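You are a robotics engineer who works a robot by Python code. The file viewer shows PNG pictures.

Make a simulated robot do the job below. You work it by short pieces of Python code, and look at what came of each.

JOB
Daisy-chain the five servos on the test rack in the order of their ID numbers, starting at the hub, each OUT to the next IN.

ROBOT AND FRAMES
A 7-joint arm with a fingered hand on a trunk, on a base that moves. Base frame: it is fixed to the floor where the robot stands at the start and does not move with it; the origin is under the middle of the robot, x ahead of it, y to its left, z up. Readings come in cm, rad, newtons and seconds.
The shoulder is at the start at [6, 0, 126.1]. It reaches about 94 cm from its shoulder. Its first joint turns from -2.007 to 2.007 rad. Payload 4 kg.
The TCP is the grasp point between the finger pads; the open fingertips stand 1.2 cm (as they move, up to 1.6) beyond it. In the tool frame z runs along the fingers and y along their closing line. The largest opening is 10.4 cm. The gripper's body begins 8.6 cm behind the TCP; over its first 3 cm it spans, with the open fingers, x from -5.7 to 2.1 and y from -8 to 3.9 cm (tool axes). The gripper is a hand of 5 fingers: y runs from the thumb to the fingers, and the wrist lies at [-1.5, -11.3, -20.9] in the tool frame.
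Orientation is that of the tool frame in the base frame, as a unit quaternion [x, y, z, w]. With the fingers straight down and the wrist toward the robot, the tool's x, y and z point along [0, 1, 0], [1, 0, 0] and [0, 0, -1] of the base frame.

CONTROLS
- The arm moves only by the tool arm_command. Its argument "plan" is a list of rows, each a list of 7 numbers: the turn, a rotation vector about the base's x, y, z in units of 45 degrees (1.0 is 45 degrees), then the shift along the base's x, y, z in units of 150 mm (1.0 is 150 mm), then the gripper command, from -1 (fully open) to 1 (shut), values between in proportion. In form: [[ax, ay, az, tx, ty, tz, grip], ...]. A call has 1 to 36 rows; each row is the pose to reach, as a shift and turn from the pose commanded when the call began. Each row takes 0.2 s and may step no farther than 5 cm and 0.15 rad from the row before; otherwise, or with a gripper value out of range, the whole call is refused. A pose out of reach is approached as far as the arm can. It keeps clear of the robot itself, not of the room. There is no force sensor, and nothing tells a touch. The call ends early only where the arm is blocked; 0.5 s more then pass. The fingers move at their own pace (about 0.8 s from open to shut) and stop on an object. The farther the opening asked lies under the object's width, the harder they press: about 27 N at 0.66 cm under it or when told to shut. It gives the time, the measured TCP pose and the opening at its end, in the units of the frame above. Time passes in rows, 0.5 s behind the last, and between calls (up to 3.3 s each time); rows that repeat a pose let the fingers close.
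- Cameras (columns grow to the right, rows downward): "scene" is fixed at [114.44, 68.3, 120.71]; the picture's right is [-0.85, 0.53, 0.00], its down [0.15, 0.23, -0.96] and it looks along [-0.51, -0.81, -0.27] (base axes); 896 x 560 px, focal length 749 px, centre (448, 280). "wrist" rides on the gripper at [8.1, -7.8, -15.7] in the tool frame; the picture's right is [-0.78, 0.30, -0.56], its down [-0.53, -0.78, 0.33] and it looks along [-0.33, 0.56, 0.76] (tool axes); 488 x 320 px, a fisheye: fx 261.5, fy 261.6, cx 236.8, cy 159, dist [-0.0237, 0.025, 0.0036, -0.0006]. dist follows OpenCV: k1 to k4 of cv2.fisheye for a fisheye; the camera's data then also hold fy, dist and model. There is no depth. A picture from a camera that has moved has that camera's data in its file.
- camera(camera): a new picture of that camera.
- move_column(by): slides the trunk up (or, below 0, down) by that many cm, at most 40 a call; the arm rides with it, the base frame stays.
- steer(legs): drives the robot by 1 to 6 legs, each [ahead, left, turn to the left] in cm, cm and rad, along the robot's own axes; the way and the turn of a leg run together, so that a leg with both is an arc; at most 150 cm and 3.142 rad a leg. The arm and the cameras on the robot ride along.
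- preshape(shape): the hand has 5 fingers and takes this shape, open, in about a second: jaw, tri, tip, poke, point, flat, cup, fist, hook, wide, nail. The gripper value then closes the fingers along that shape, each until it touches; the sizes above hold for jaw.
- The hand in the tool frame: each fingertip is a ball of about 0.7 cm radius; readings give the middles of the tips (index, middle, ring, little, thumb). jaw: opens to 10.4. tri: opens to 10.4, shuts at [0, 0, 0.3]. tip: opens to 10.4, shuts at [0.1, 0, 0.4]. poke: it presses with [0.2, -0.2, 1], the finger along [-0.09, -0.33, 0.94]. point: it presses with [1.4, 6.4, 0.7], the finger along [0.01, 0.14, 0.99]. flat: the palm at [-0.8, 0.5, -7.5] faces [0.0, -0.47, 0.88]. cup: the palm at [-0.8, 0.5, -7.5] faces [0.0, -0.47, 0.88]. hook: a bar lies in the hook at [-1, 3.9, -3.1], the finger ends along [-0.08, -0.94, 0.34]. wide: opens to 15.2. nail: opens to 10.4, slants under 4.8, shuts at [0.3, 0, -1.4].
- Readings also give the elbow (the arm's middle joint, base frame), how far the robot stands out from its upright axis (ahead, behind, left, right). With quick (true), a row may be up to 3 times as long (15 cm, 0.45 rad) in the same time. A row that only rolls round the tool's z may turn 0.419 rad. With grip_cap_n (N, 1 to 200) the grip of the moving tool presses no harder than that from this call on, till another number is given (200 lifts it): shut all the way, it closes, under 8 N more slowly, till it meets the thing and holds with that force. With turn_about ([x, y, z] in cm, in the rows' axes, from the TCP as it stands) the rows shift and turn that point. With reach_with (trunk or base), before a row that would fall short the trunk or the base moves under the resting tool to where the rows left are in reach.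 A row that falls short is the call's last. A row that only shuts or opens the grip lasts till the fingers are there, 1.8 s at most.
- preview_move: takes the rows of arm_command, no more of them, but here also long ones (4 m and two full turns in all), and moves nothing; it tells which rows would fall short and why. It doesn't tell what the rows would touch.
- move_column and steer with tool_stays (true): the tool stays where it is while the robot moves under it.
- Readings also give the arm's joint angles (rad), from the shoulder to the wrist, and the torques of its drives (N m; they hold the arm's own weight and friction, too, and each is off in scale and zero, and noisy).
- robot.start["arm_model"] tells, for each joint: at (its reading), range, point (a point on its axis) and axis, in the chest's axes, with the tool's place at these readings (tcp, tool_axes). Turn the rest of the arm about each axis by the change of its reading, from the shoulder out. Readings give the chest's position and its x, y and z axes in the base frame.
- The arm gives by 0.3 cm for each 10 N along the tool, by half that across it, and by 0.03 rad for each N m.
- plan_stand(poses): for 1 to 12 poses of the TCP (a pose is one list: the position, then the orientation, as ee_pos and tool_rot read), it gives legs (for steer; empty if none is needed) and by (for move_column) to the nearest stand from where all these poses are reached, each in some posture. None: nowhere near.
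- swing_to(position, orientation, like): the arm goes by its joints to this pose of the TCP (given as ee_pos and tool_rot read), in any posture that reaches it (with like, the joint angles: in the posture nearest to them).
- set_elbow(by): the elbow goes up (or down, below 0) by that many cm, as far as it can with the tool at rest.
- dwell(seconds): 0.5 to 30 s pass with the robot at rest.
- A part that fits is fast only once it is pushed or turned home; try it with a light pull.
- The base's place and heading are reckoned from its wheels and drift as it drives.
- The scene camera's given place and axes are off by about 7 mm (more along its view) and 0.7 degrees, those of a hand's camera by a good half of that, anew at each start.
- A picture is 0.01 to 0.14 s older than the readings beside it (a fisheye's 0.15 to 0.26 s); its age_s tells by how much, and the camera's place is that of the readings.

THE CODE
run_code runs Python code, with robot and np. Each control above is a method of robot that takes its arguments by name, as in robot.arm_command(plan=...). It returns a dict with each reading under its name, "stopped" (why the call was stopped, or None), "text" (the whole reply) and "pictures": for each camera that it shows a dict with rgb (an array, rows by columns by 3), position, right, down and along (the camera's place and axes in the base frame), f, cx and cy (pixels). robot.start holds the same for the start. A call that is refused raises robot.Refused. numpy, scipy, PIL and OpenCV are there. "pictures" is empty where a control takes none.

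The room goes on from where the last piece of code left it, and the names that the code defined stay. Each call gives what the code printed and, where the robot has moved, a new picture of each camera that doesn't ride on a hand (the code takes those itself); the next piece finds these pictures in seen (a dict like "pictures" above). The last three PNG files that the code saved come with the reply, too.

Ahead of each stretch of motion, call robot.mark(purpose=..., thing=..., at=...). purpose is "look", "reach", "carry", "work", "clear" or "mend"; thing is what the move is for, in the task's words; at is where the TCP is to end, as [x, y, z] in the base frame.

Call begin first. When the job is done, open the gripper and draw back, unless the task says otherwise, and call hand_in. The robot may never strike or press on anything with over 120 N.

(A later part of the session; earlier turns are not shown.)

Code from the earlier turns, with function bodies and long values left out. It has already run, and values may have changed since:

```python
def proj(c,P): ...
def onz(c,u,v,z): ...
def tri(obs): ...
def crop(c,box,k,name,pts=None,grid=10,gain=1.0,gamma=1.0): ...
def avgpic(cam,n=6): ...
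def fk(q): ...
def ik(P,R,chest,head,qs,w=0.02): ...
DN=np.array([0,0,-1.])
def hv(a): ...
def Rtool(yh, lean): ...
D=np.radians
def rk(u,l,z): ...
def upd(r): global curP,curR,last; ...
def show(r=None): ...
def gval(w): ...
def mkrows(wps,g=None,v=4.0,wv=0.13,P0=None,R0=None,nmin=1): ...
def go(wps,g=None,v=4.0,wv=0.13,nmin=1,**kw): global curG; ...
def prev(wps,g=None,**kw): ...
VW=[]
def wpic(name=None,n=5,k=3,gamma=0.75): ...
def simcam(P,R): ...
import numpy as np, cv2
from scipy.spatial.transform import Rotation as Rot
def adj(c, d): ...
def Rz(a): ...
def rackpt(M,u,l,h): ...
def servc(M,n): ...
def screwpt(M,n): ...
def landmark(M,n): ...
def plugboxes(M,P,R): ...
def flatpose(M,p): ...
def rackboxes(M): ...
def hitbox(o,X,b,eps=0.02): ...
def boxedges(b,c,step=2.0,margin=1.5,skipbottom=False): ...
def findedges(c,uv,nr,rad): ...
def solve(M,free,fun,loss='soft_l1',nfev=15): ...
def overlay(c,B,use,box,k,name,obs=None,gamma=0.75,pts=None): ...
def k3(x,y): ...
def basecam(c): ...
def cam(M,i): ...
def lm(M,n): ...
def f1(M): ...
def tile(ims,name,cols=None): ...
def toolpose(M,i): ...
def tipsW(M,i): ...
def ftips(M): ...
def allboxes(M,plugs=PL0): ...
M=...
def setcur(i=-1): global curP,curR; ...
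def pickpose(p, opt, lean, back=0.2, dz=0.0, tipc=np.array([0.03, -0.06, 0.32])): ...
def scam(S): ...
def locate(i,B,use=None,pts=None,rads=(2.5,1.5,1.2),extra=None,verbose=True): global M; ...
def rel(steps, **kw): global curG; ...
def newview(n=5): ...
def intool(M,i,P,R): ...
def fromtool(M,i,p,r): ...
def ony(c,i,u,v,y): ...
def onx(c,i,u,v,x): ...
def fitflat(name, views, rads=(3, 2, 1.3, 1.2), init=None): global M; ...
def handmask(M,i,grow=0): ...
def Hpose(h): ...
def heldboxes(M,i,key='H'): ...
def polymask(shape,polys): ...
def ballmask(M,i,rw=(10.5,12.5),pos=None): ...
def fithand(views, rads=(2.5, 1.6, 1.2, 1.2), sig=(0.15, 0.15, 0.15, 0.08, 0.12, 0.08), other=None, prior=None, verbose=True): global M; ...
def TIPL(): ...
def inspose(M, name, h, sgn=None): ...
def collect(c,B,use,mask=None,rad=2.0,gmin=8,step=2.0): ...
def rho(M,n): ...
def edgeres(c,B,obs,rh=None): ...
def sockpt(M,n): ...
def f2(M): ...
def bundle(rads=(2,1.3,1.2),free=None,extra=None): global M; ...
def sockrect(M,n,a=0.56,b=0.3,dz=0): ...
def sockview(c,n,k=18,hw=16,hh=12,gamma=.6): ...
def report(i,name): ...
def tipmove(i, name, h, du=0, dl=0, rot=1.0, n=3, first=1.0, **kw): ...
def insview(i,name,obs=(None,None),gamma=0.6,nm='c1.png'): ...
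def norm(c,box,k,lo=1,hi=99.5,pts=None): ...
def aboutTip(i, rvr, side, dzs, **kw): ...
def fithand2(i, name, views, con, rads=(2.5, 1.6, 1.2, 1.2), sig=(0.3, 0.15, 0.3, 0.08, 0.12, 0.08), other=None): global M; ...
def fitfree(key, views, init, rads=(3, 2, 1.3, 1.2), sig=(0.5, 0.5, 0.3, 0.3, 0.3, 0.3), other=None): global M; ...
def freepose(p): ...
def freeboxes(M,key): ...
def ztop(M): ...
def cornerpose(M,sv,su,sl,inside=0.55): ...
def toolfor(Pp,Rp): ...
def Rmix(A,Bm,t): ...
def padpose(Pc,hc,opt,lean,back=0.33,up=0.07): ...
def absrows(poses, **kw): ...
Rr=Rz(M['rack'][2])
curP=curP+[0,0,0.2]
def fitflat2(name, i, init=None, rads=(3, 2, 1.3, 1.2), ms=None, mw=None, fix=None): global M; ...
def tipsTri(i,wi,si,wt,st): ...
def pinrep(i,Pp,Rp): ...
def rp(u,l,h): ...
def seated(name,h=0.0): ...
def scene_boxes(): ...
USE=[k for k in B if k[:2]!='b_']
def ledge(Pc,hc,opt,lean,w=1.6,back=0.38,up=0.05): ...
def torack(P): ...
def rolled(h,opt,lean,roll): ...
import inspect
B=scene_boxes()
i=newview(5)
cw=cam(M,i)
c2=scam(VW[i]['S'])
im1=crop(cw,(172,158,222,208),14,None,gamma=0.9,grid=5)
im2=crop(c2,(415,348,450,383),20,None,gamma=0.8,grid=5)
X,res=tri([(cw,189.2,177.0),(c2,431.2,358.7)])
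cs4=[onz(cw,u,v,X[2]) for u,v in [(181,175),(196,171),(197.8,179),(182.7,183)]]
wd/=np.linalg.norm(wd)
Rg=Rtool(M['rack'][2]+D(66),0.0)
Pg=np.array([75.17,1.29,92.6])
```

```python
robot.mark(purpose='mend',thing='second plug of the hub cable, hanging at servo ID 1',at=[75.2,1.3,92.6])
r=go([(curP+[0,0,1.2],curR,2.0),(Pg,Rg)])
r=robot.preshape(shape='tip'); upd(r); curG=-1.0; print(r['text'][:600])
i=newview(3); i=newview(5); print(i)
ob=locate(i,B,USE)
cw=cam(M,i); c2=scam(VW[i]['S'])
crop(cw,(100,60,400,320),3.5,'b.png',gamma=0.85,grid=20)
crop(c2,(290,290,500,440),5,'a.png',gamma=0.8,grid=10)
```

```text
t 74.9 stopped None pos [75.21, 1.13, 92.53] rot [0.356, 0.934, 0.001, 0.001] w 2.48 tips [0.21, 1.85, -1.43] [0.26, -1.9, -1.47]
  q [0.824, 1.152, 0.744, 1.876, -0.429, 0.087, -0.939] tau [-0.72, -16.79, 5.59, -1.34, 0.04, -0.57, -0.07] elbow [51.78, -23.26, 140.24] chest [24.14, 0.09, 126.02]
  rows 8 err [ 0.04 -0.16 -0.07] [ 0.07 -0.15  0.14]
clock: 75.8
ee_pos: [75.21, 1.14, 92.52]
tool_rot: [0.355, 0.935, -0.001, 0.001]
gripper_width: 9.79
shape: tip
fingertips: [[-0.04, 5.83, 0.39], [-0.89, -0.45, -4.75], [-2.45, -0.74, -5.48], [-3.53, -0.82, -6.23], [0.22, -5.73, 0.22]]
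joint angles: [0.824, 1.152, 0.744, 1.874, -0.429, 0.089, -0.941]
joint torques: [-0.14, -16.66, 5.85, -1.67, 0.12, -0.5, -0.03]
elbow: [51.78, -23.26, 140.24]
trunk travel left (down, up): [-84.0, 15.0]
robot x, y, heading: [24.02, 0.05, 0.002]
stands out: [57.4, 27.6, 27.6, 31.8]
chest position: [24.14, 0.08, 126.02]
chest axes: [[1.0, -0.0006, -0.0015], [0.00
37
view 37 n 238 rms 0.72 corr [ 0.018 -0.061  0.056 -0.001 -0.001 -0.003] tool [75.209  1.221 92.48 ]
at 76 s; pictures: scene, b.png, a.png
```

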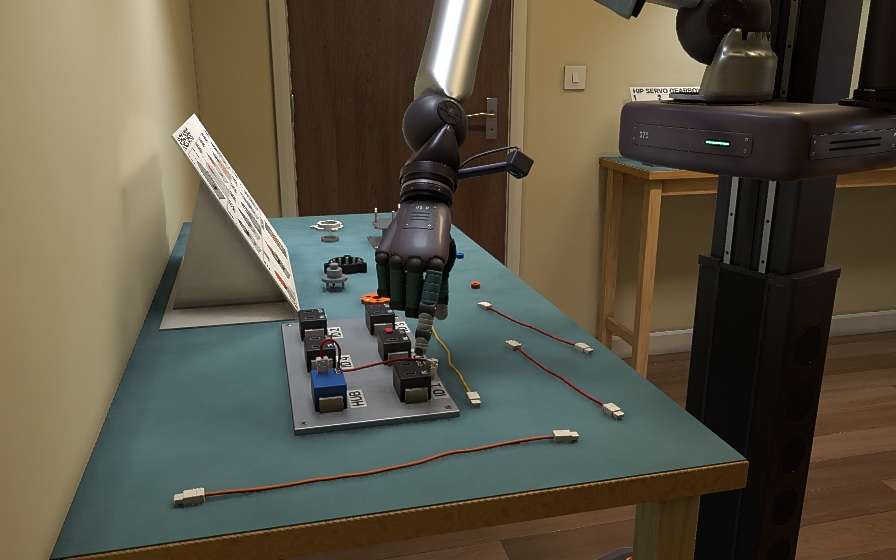

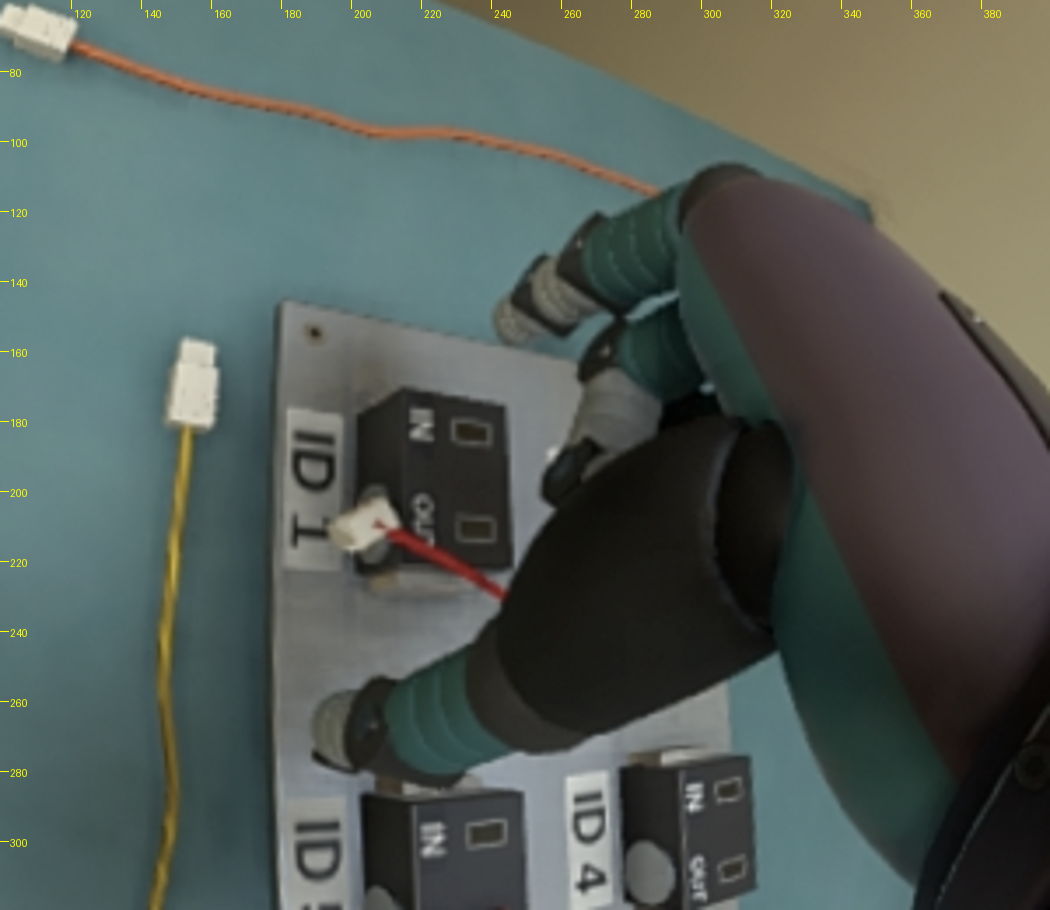

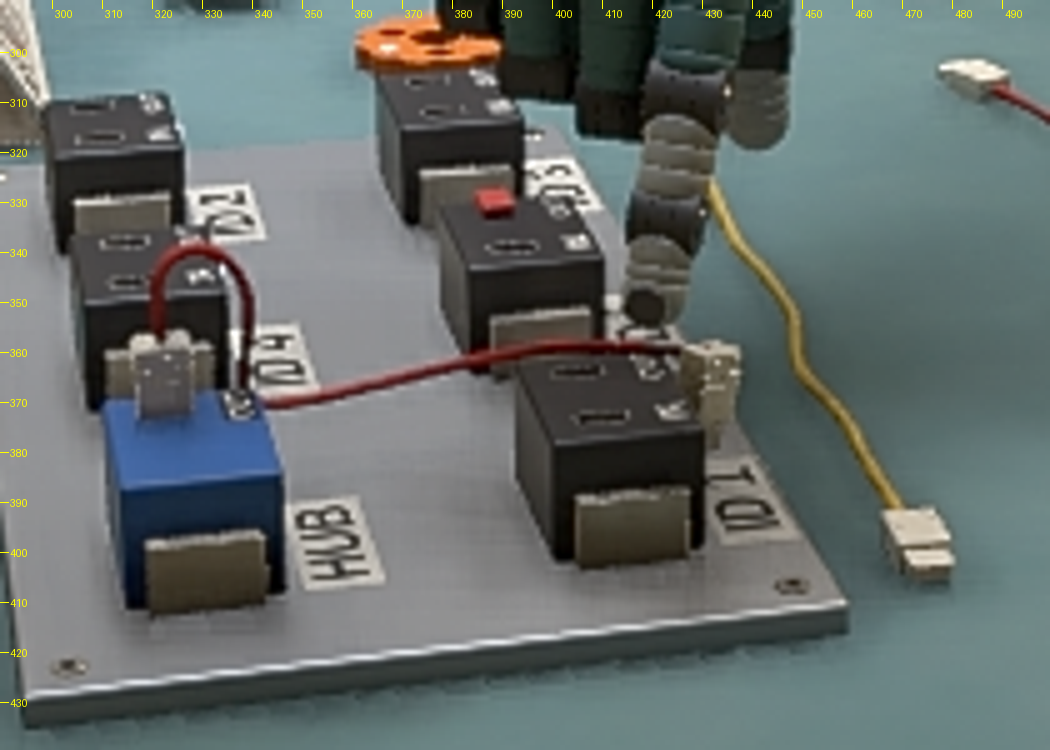

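```python
im1=crop(cw,(183,188,228,233),15,None,gamma=0.7,grid=5)
im2=crop(c2,(415,348,450,383),19,None,gamma=0.8,grid=5)
tile([im1,im2],'a.png')
crop(cw,(190,260,330,320),8,'b.png',gamma=0.7,grid=10)
```

```text
at 76 s; pictures: a.png, b.png
```

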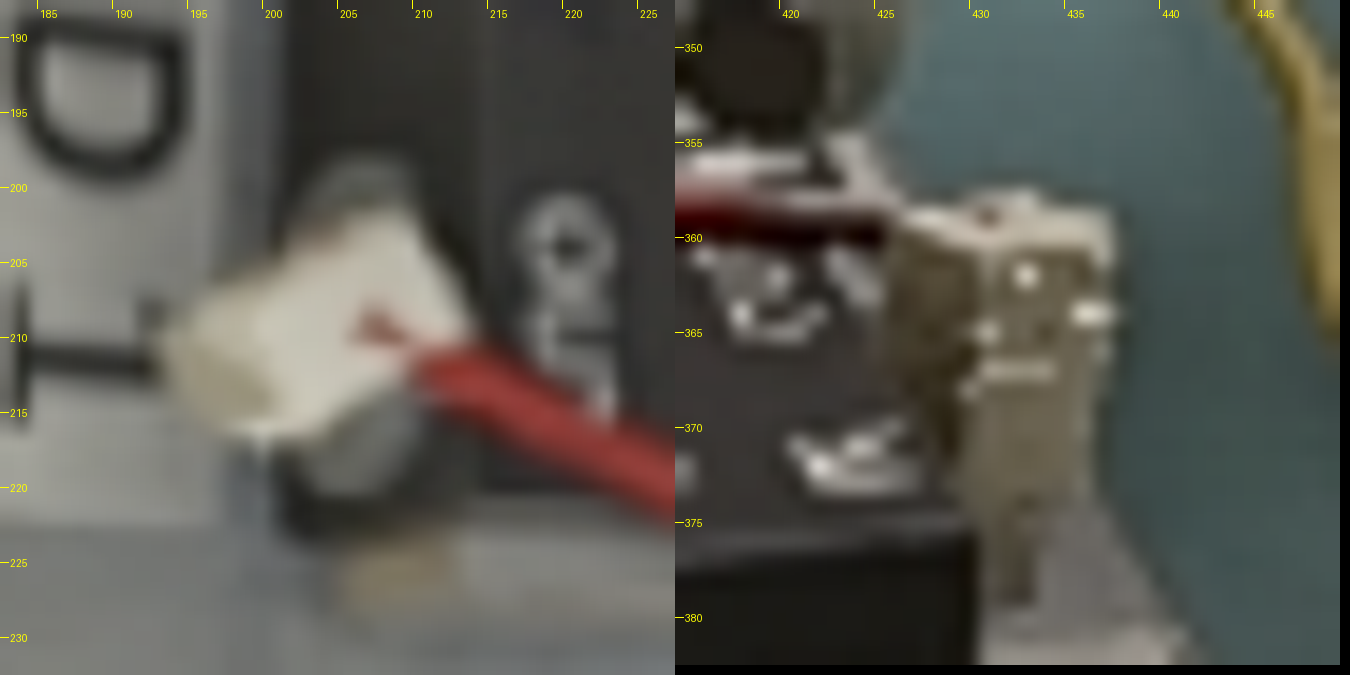

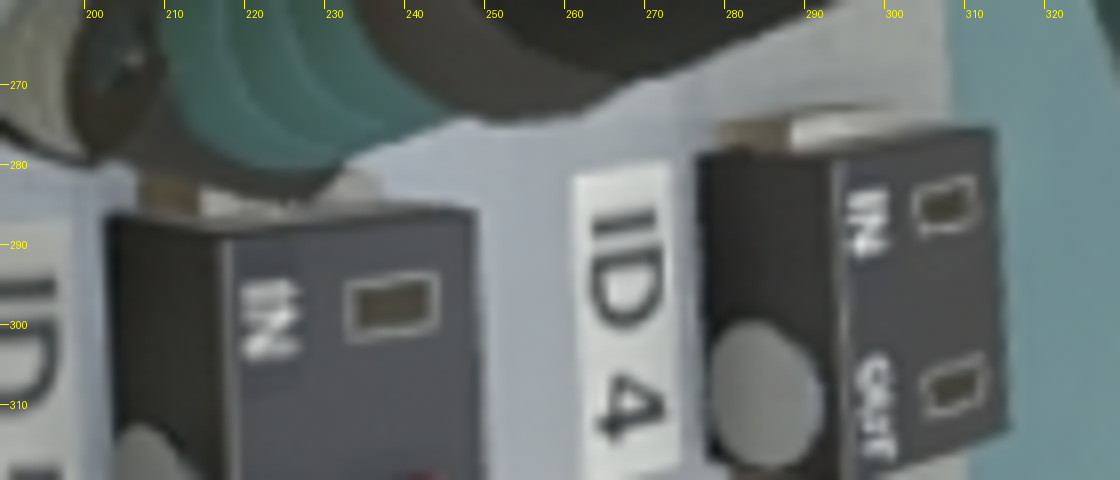

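```python
i=newview(5); ob=locate(i,B,USE)
cw=cam(M,i); c2=scam(VW[i]['S'])
print(np.abs(VW[i]['rgb'].astype(float)-VW[37]['rgb'].astype(float))[195:225,188:218].mean())
X,res=tri([(cw,206.5,209.0),(c2,431.2,359.0)]); print(X,torack(X),res)
cs4=[onz(cw,u,v,X[2]) for u,v in [(198.5,208),(209.3,201),(214.3,209.5),(202.5,217)]]
for c_ in cs4: print(torack(c_))
wd=(cs4[1]-cs4[0]+cs4[2]-cs4[3]); wd/=np.linalg.norm(wd); hw=np.arctan2(wd[1],wd[0]); print('wide dir world',np.degrees(hw),'rack',np.degrees(hw-M['rack'][2]))
# general hanging fit, with a rotation vector about a nominal attitude
def hangR(hw):
    wy=hv(hw); return np.array([DN,wy,np.cross(DN,wy)]).T
def fitgen(key,R0,P0,views,rads=(2,1.3,1.2),sig=(.3,.3,.3,.15,.15,.3),other=None):
    global M
    M[key]=np.r_[P0,0,0,0]
    def bx(M): return dict(zip(('bF','nF'),plugboxes(M,M[key][:3],Rot.from_rotvec(M[key][3:]).as_matrix()@R0)))
    for rad in rads:
        p0=M[key].copy()
        obs=[collect(c,{**(other or {}),**bx(M)},['bF','nF'],mask=mk,rad=rad,step=1.0,gmin=6) for c,mk in views]
        def f(M): return np.concatenate([edgeres(c,bx(M),o)/0.35 for (c,mk),o in zip(views,obs)]+[(M[key]-p0)/sig])
        M,s,sd=solve(M,[key],f)
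    R=Rot.from_rotvec(M[key][3:]).as_matrix()@R0
    print(key,M[key][:3],torack(M[key][:3]),'axis',Rr.T@R[:,0],'wide',np.degrees(np.arctan2(R[1,1],R[0,1])-M['rack'][2]).round(1),'sd',sd[key].round(3),'n',len(s.fun),'rms',np.sqrt(np.mean(s.fun**2)).round(2))
    return M[key][:3].copy(),R,bx(M),obs
Ph,Rh,Bf,obs=fitgen('G',hangR(hw),X-[0,0,0.8],[(cw,None),(c2,None)],other=rackboxes(M))
tile([overlay(cw,Bf,list(Bf),(183,188,228,233),15,None,gamma=.7,obs=obs[0]),overlay(c2,Bf,list(Bf),(415,348,450,383),19,None,gamma=.8,obs=obs[1])],'a.png')
```

```text
view 38 n 239 rms 0.71 corr [ 0.019 -0.061  0.052 -0.001 -0.001 -0.003] tool [75.207  1.221 92.483]
0.6544444444444445
[75.295  1.517 88.918] [-7.072  9.06   3.814] [array([0.1, 0.1]), array([0.1, 0.1])]
[-7.826  9.081  3.814]
[-6.813  9.78   3.814]
[-6.341  9.084  3.814]
[-7.463  8.354  3.814]
wide dir world 15.924081839612036 rack 33.79349701034237
G [75.359  1.577 88.121] [-7.029  9.137  3.016] axis [ 0.118  0.114 -0.986] wide 34.7 sd [0.01  0.008 0.015 0.012 0.013 0.018] n 92 rms 1.06
at 76 s; pictures: a.png
```

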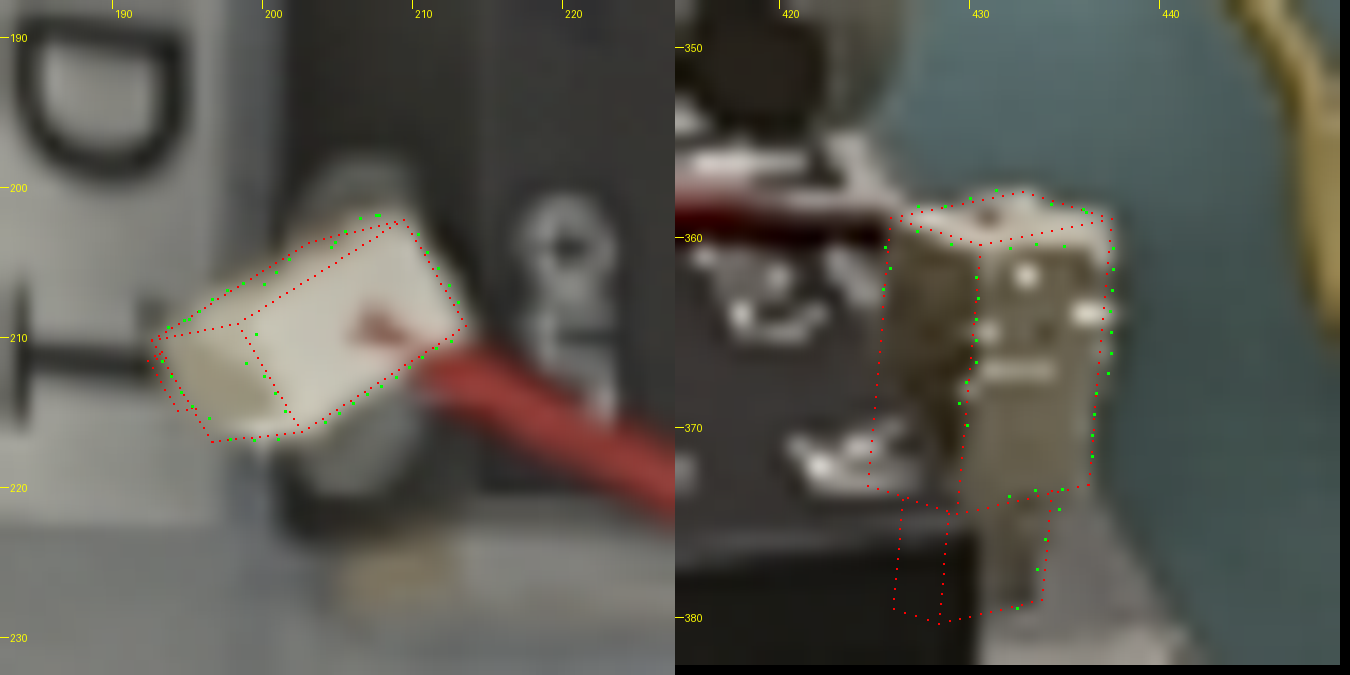

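```python
setcur(38)
TT=np.array([0.05,-0.06,0.32])
Rg=Rtool(M['rack'][2]+D(102),0.0); pin=rp(-7.17,9.08,3.36); Pg=pin-Rg@TT
robot.mark(purpose='mend',thing='second plug of the hub cable, hanging at servo ID 1',at=[float(x) for x in Pg])
r=go([(Pg+[0,0,1.8],Rg,2.0),(Pg,Rg,0.9)],g=gval(2.5),wv=0.14)
i=newview(3); i=newview(5); print(i)
ob=locate(i,B,USE)
cw=cam(M,i); c2=scam(VW[i]['S'])
print('tips',[torack(t) for t in tipsW(M,i)])
tile([crop(cw,(180,140,290,250),6,None,gamma=0.75,grid=10),crop(c2,(395,325,465,395),9.4,None,gamma=0.8,grid=10)],'a.png')
```

```text
t 77.8 stopped None pos [75.21, 1.63, 88.79] rot [0.054, 0.999, -0.001, 0.0] w 2.74 tips [-0.07, 1.84, 0.37] [0.0, -1.94, 0.33]
  q [0.867, 1.445, 0.941, 1.585, -0.6, 0.651, -1.435] tau [-1.04, -17.52, 7.14, -0.83, 0.5, -0.22, -0.01] elbow [52.13, -26.17, 130.46] chest [24.15, 0.07, 126.02]
  rows 7 err [-0.05  0.01  0.01] [-0.11  0.01 -0.32]
40
view 40 n 144 rms 0.53 corr [-0.016  0.022 -0.013  0.001  0.002 -0.001] tool [75.254  1.635 88.789]
tips [array([-7.455, 10.976,  3.318]), array([-6.75 ,  7.262,  3.351])]
at 78 s; pictures: scene, a.png
```

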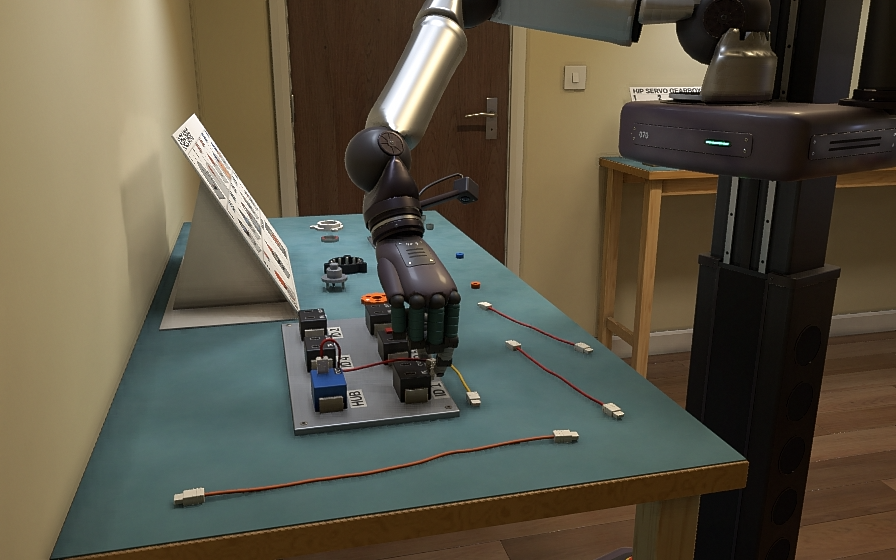

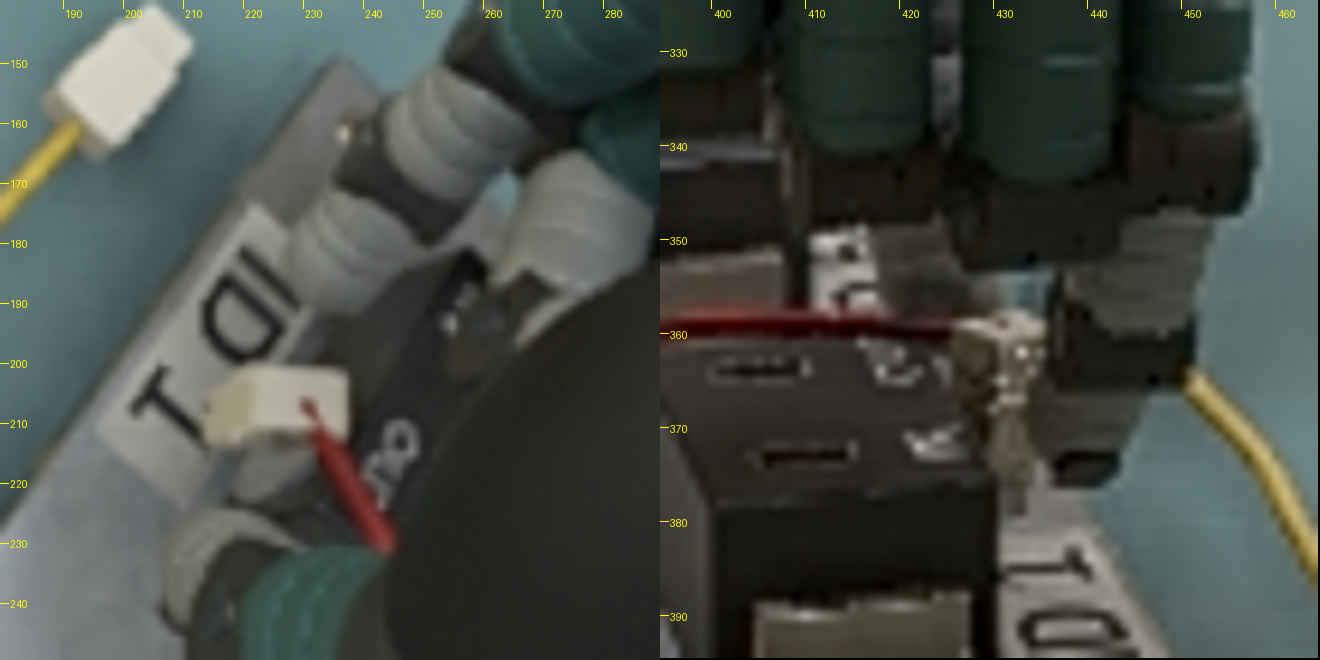

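```python
r=rel([([0,0,0],None,1.0)],grip_cap_n=7)
i=newview(3); i=newview(5); print(i)
ob=locate(i,B,USE)
cw=cam(M,i); c2=scam(VW[i]['S'])
print('tips',[torack(t) for t in tipsW(M,i)])
tile([crop(cw,(190,170,270,250),8,None,gamma=0.75,grid=10),crop(c2,(405,340,460,395),11.6,None,gamma=0.7,grid=10)],'a.png')
```

```text
t 79.6 stopped None pos [75.22, 1.66, 88.76] rot [0.054, 0.999, -0.001, 0.0] w 0.23 tips [0.12, 0.71, 0.43] [0.14, -1.06, 0.31]
  q [0.867, 1.445, 0.939, 1.585, -0.6, 0.649, -1.435] tau [-0.54, -18.1, 7.5, -0.54, 0.48, -0.27, -0.05] elbow [52.26, -26.52, 130.47] chest [24.15, 0.07, 126.02]
42
view 42 n 148 rms 0.57 corr [-0.02   0.034 -0.013  0.002  0.002  0.   ] tool [75.26   1.66  88.764]
tips [array([-7.411,  9.857,  3.231]), array([-7.07 ,  8.12 ,  3.347])]
at 80 s; pictures: scene, a.png
```

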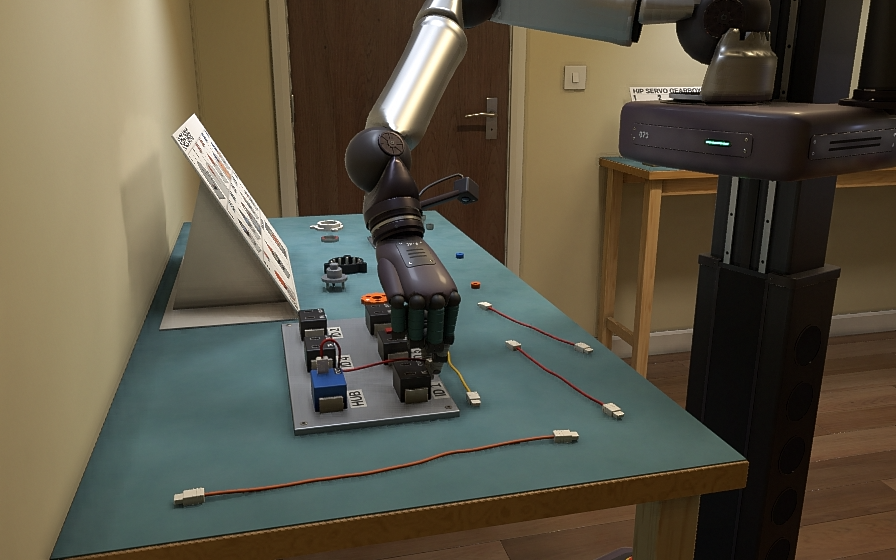

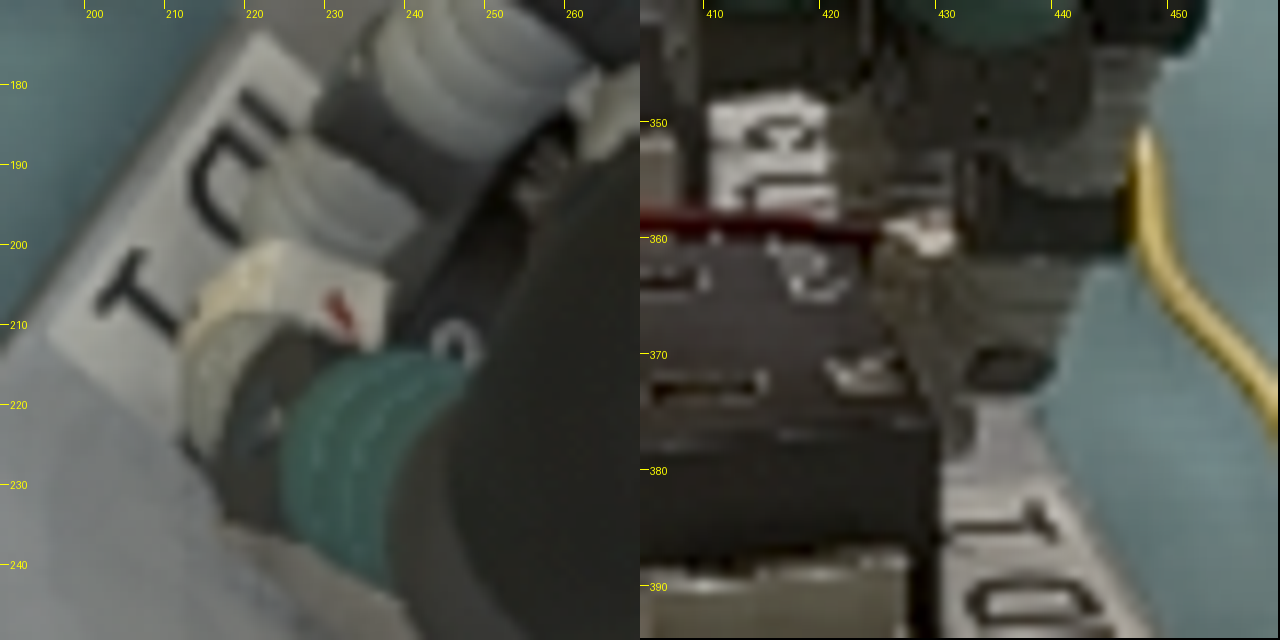

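```python
HR0=np.array([[0,0,1.],[1,0,0],[0,1,0]]).T
Pt,Rt=toolpose(M,i)
M['H']=np.r_[-0.02,-0.17,0.62,0,0,0]
def inspose(M,name,h,sgn=None):
    p_,r_=Hpose(M['H']); u=hv(M['rack'][2])
    if sgn is None: sgn=SGN if SGN is not None else np.sign((curR@r_[:,1])@u)
    wy=u*sgn; Rp=np.array([DN,wy,np.cross(DN,wy)]).T; R=Rp@r_.T
    return sockpt(M,name)+[0,0,h]-R@(p_+r_[:,0]*TIPL()),R
SGN=None
setcur(i)
P1,R1=inspose(M,'1in',1.0); print(P1,Rot.from_matrix(R1@curR.T).as_rotvec())
robot.mark(purpose='carry',thing='second plug of the hub cable to IN of servo ID 1',at=[float(x) for x in P1])
Pm=curP+[0,0,P1[2]-curP[2]-0.3]
r=go([(curP+[0,0,1.5],curR,1.2),(Pm*0.8+P1*0.2,Rmix(curR,R1,.3),1.5),(P1,R1,1.5)],grip_cap_n=25)
i=newview(3); i=newview(5); print(i)
ob=locate(i,B,USE)
cw=cam(M,i); c2=scam(VW[i]['S'])
Bh=heldboxes(M,i)
tile([overlay(cw,Bh,list(Bh),(190,170,270,250),8,None,gamma=0.75),overlay(c2,Bh,list(Bh),(382,330,437,385),11.6,None,gamma=0.7)],'a.png')
tile([crop(cw,(190,170,270,250),8,None,gamma=0.75,grid=10),crop(c2,(382,330,437,385),11.6,None,gamma=0.7,grid=10)],'b.png')
```

```text
[79.021  3.337 91.788] [-0.002  0.001 -0.205]
t 81.2 stopped None pos [79.02, 3.35, 91.89] rot [0.157, 0.988, -0.003, 0.0] w 0.02 tips [0.13, 0.6, 0.46] [-0.06, -1.16, 0.3]
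  q [0.805, 1.361, 0.939, 1.581, -0.564, 0.538, -1.211] tau [-0.5, -18.6, 7.33, -1.35, 0.39, -0.36, 0.0] elbow [53.65, -24.76, 133.29] chest [24.16, 0.08, 126.05]
  rows 5 err [-0.    0.01  0.1 ] [-0.34  0.05 -0.19]
44
view 44 n 208 rms 0.82 corr [ 0.067  0.102  0.025  0.001 -0.007 -0.004] tool [78.986  3.354 91.777]
at 81 s; pictures: scene, a.png, b.png
```

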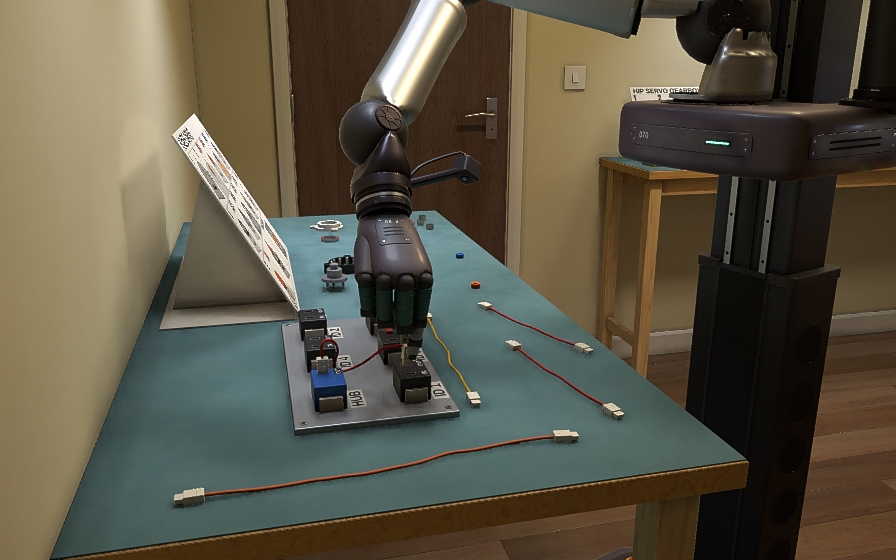

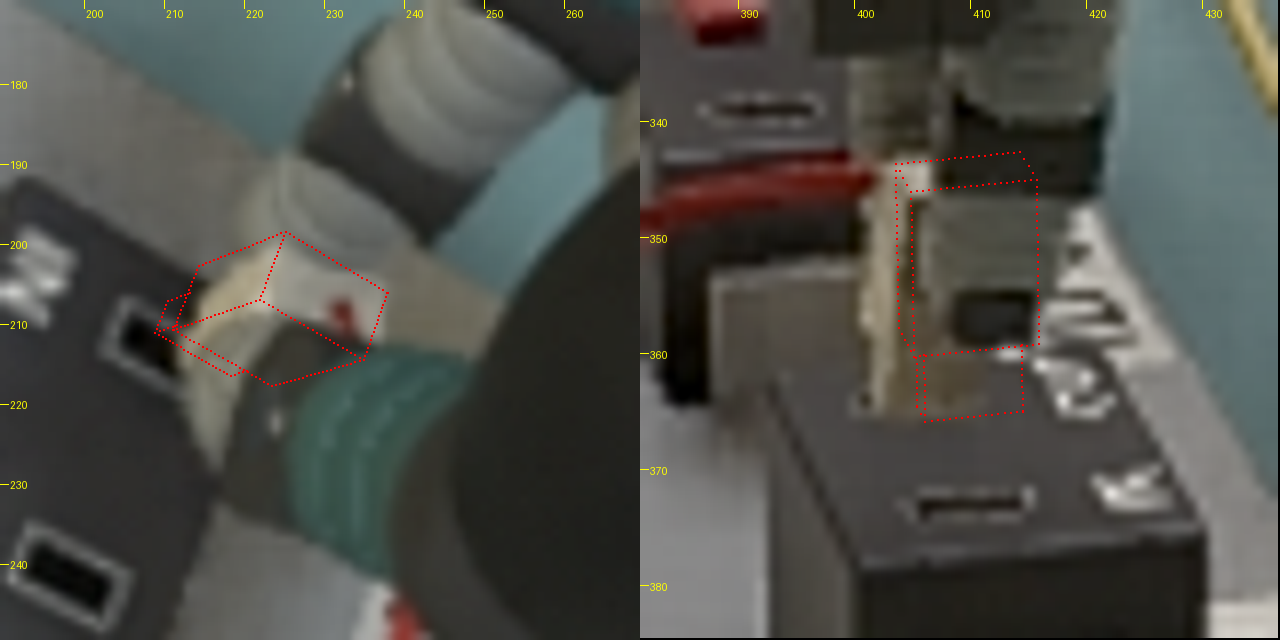

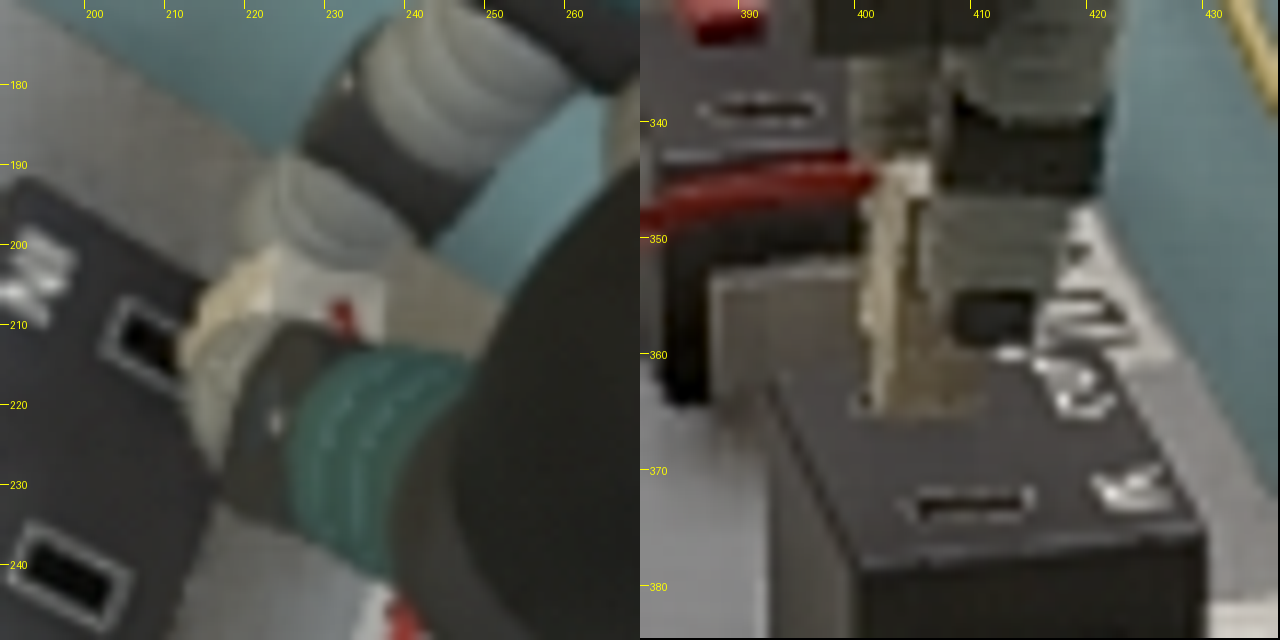

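```python
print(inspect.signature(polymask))
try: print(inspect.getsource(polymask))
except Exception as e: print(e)
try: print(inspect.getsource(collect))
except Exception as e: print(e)
tile([crop(cw,(205,192,245,228),17,None,gamma=0.8,grid=5,gain=1.2),crop(c2,(393,336,425,378),15,None,gamma=0.7,grid=5,gain=1.3)],'b.png')
```

```text
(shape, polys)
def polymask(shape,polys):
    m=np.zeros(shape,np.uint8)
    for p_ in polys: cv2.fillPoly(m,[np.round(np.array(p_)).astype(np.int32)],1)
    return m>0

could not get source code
at 81 s; pictures: b.png
```

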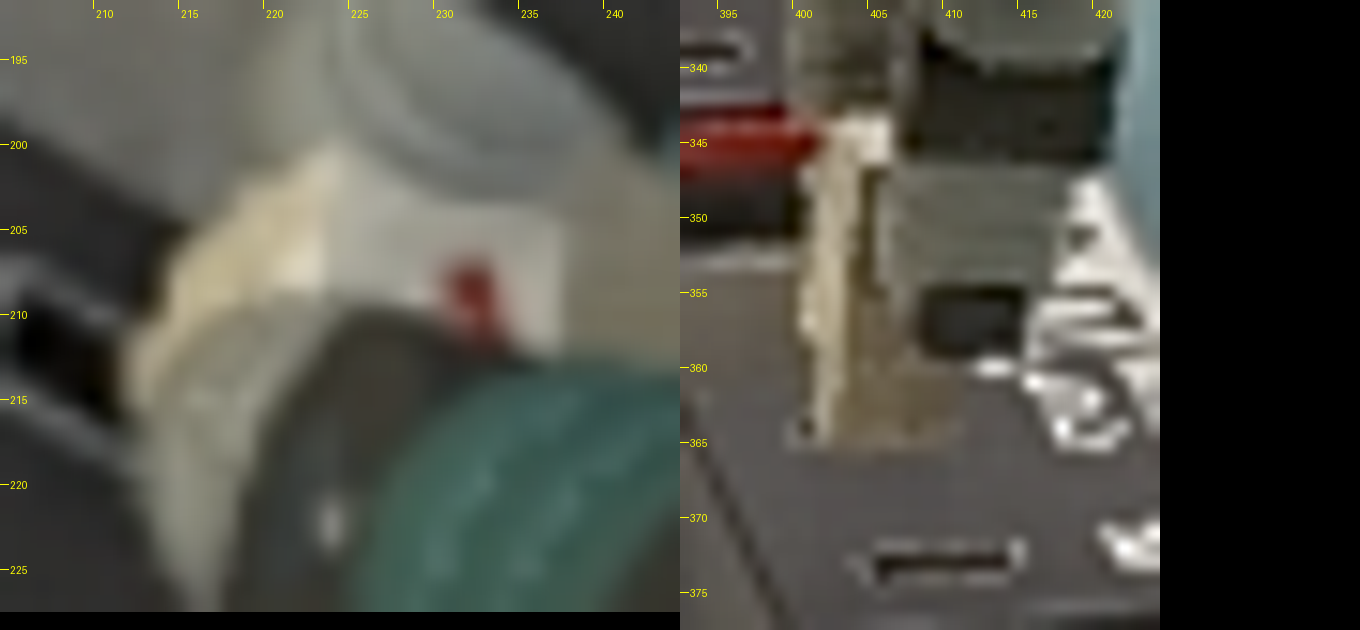

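```python
mw=polymask((320,488),[[(212.5,216),(215,211),(219,208.5),(228,209),(236,212),(250,212),(250,240),(212,240)],[(224,190),(225,200),(231,204),(238,204),(250,204),(250,190)],[(229,206),(235,206),(236,213),(229,213)]])
ms=polymask((560,896),[[(406,335),(406,354),(408,360),(425,361),(425,335)],[(385,341),(401,341),(401,347),(385,349)]])
M['H']=np.r_[-0.25,-0.3,0.6,0,-0.08,-0.25]
obs=fithand([(i,'w',mw),(i,'s',ms)],rads=(2,1.4,1.2,1.2),sig=(.2,.2,.2,.1,.15,.15))
Bh=heldboxes(M,i); report(i,'1in')
tile([overlay(cw,Bh,list(Bh),(205,192,245,228),17,None,gamma=0.75,obs=obs[0]),overlay(c2,Bh,list(Bh),(393,336,425,378),15,None,gamma=0.6,obs=obs[1],pts=None)],'a.png')
print(proj(c2,sockpt(M,'1in')),proj(cw,sockpt(M,'1in')))
```

```text
H [-0.195 -0.198  0.679] [ 5.6 -5.4 -6.4] sd [0.012 0.02  0.026] [1.8 0.7 1.5] n 59 rms 1.04 tip [-0.348 -0.339  2.19 ]
tip - socket (u,l,h) [ 0.277 -0.181  0.945] axis tilt u,l [ 5.4 -5.8] yaw 7.0
[[409.618 373.473]] [[209.299 213.87 ]]
at 81 s; pictures: a.png
```

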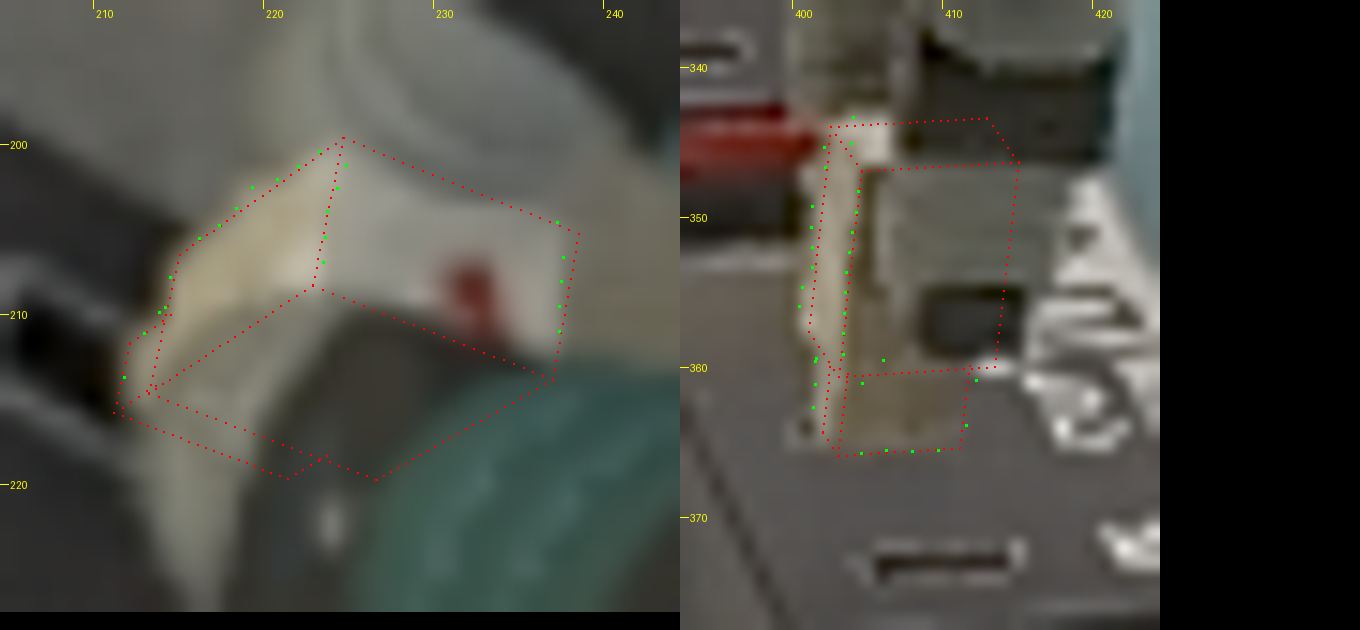

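```python
setcur(i)
r=tipmove(i,'1in',0.3,n=3)
i=newview(2); i=newview(5); ob=locate(i,B,USE)
cw=cam(M,i); c2=scam(VW[i]['S']); Bh=heldboxes(M,i); report(i,'1in')
tile([overlay(cw,Bh,list(Bh),(200,190,245,230),15,None,gamma=0.75),overlay(c2,Bh,list(Bh),(393,340,428,380),15,None,gamma=0.6)],'a.png')
tile([crop(cw,(200,190,245,230),15,None,gamma=0.8,grid=5,gain=1.2),crop(c2,(393,340,428,380),15,None,gamma=0.7,grid=5,gain=1.3)],'b.png')
```

```text
shift [-0.208  0.257 -0.645] turn [ 7.4  3.  -6.7]
t 82.3 stopped None pos [78.91, 3.28, 91.24] rot [0.212, 0.975, 0.056, -0.037] w 0.02 tips [0.13, 0.6, 0.46] [-0.06, -1.16, 0.3]
  q [0.874, 1.45, 0.977, 1.555, -0.496, 0.548, -1.215] tau [-0.01, -17.89, 7.84, -0.89, 0.44, -0.33, -0.13] elbow [52.04, -26.44, 130.03] chest [24.16, 0.07, 126.05]
view 46 n 176 rms 0.59 corr [ 0.076 -0.003 -0.037 -0.     0.    -0.001] tool [78.957  3.321 91.26 ]
tip - socket (u,l,h) [ 0.039 -0.011  0.382] axis tilt u,l [0.2 0. ] yaw -0.2
at 82 s; pictures: scene, a.png, b.png
```

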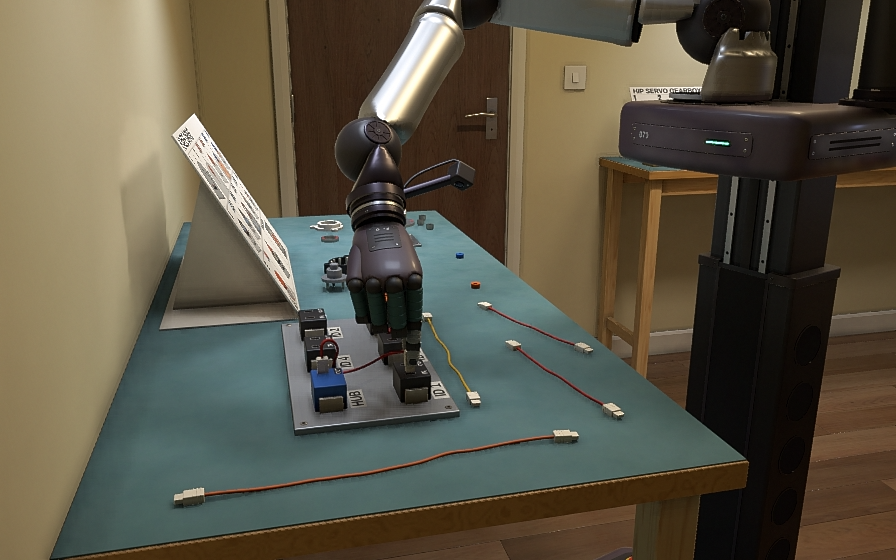

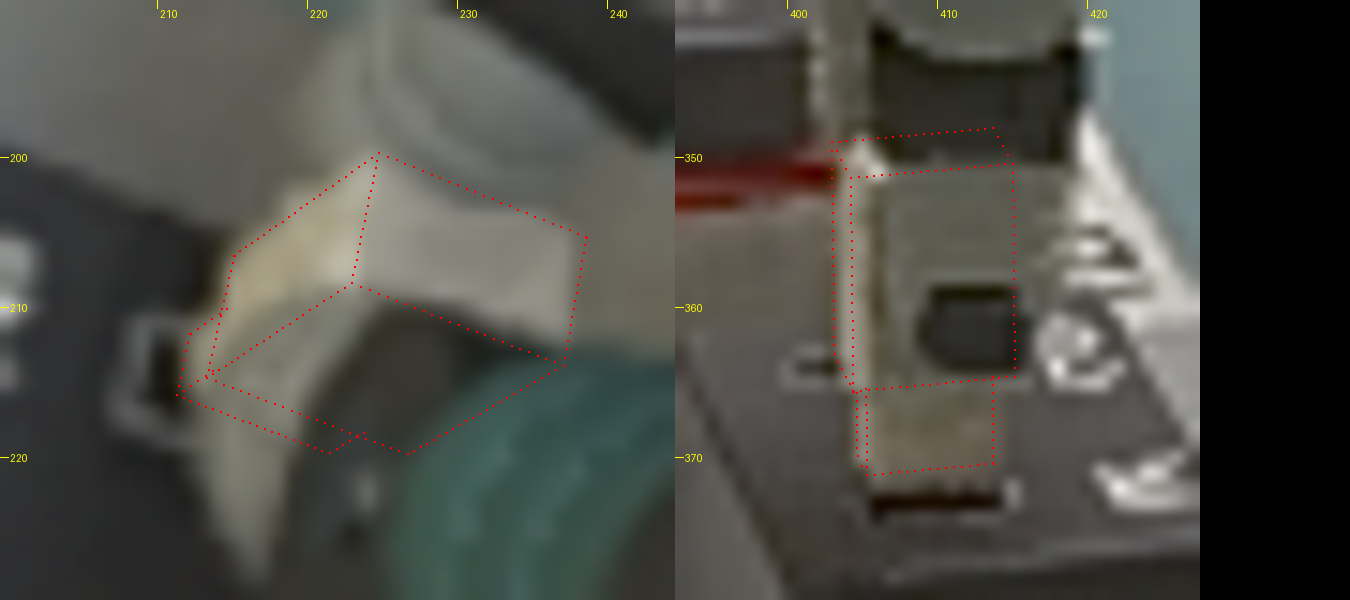

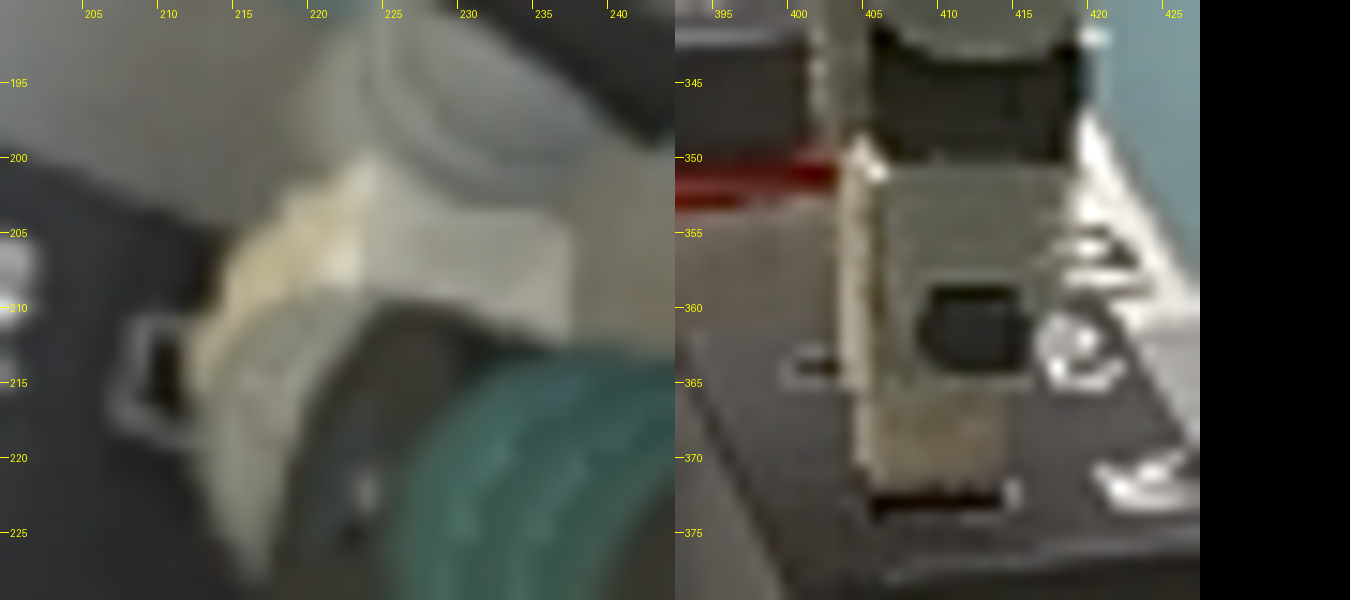

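```python
robot.mark(purpose='work',thing='push the hub cable plug into IN of servo ID 1',at=[float(x) for x in curP-[0,0,1.2]])
tau0=np.array(last['joint torques']) if 'joint torques' in last else None
print([k for k in last.keys()])
r=rel([([0,0,-z],None,None) for z in (0.3,0.6,0.9,1.2,1.5)])
i=newview(2); i=newview(5); ob=locate(i,B,USE)
cw=cam(M,i); c2=scam(VW[i]['S']); Bh=heldboxes(M,i); report(i,'1in')
tile([overlay(cw,Bh,list(Bh),(200,190,245,230),15,None,gamma=0.75),overlay(c2,Bh,list(Bh),(393,345,428,385),15,None,gamma=0.6)],'a.png')
tile([crop(cw,(200,190,245,230),15,None,gamma=0.8,grid=5,gain=1.2),crop(c2,(393,345,428,385),15,None,gamma=0.7,grid=5,gain=1.3)],'b.png')
```

```text
['stopped', 'text', 'clock', 'ee_pos', 'tool_rot', 'gripper_width', 'shape', 'fingertips', 'joint angles', 'joint torques', 'elbow', "joints allow a turn about the tool's z of", 'trunk travel left (down, up)', 'robot x, y, heading', 'stands out', 'chest position', 'chest axes', 'pictures']
t 83.6 stopped None pos [78.83, 3.2, 90.04] rot [0.211, 0.975, 0.057, -0.038] w 0.02 tips [0.21, 0.6, 0.5] [0.01, -0.96, 0.26]
  q [0.867, 1.477, 0.969, 1.534, -0.501, 0.545, -1.23] tau [0.01, -15.98, 4.44, -1.81, -0.32, -0.54, -0.28] elbow [52.64, -26.53, 129.47] chest [24.13, 0.15, 126.04]
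view 48 n 180 rms 0.77 corr [ 0.172 -0.266 -0.243 -0.     0.001 -0.   ] tool [78.912  3.361 90.427]
tip - socket (u,l,h) [-0.014  0.016 -0.451] axis tilt u,l [0.2 0.1] yaw -0.1
at 84 s; pictures: scene, a.png, b.png
```

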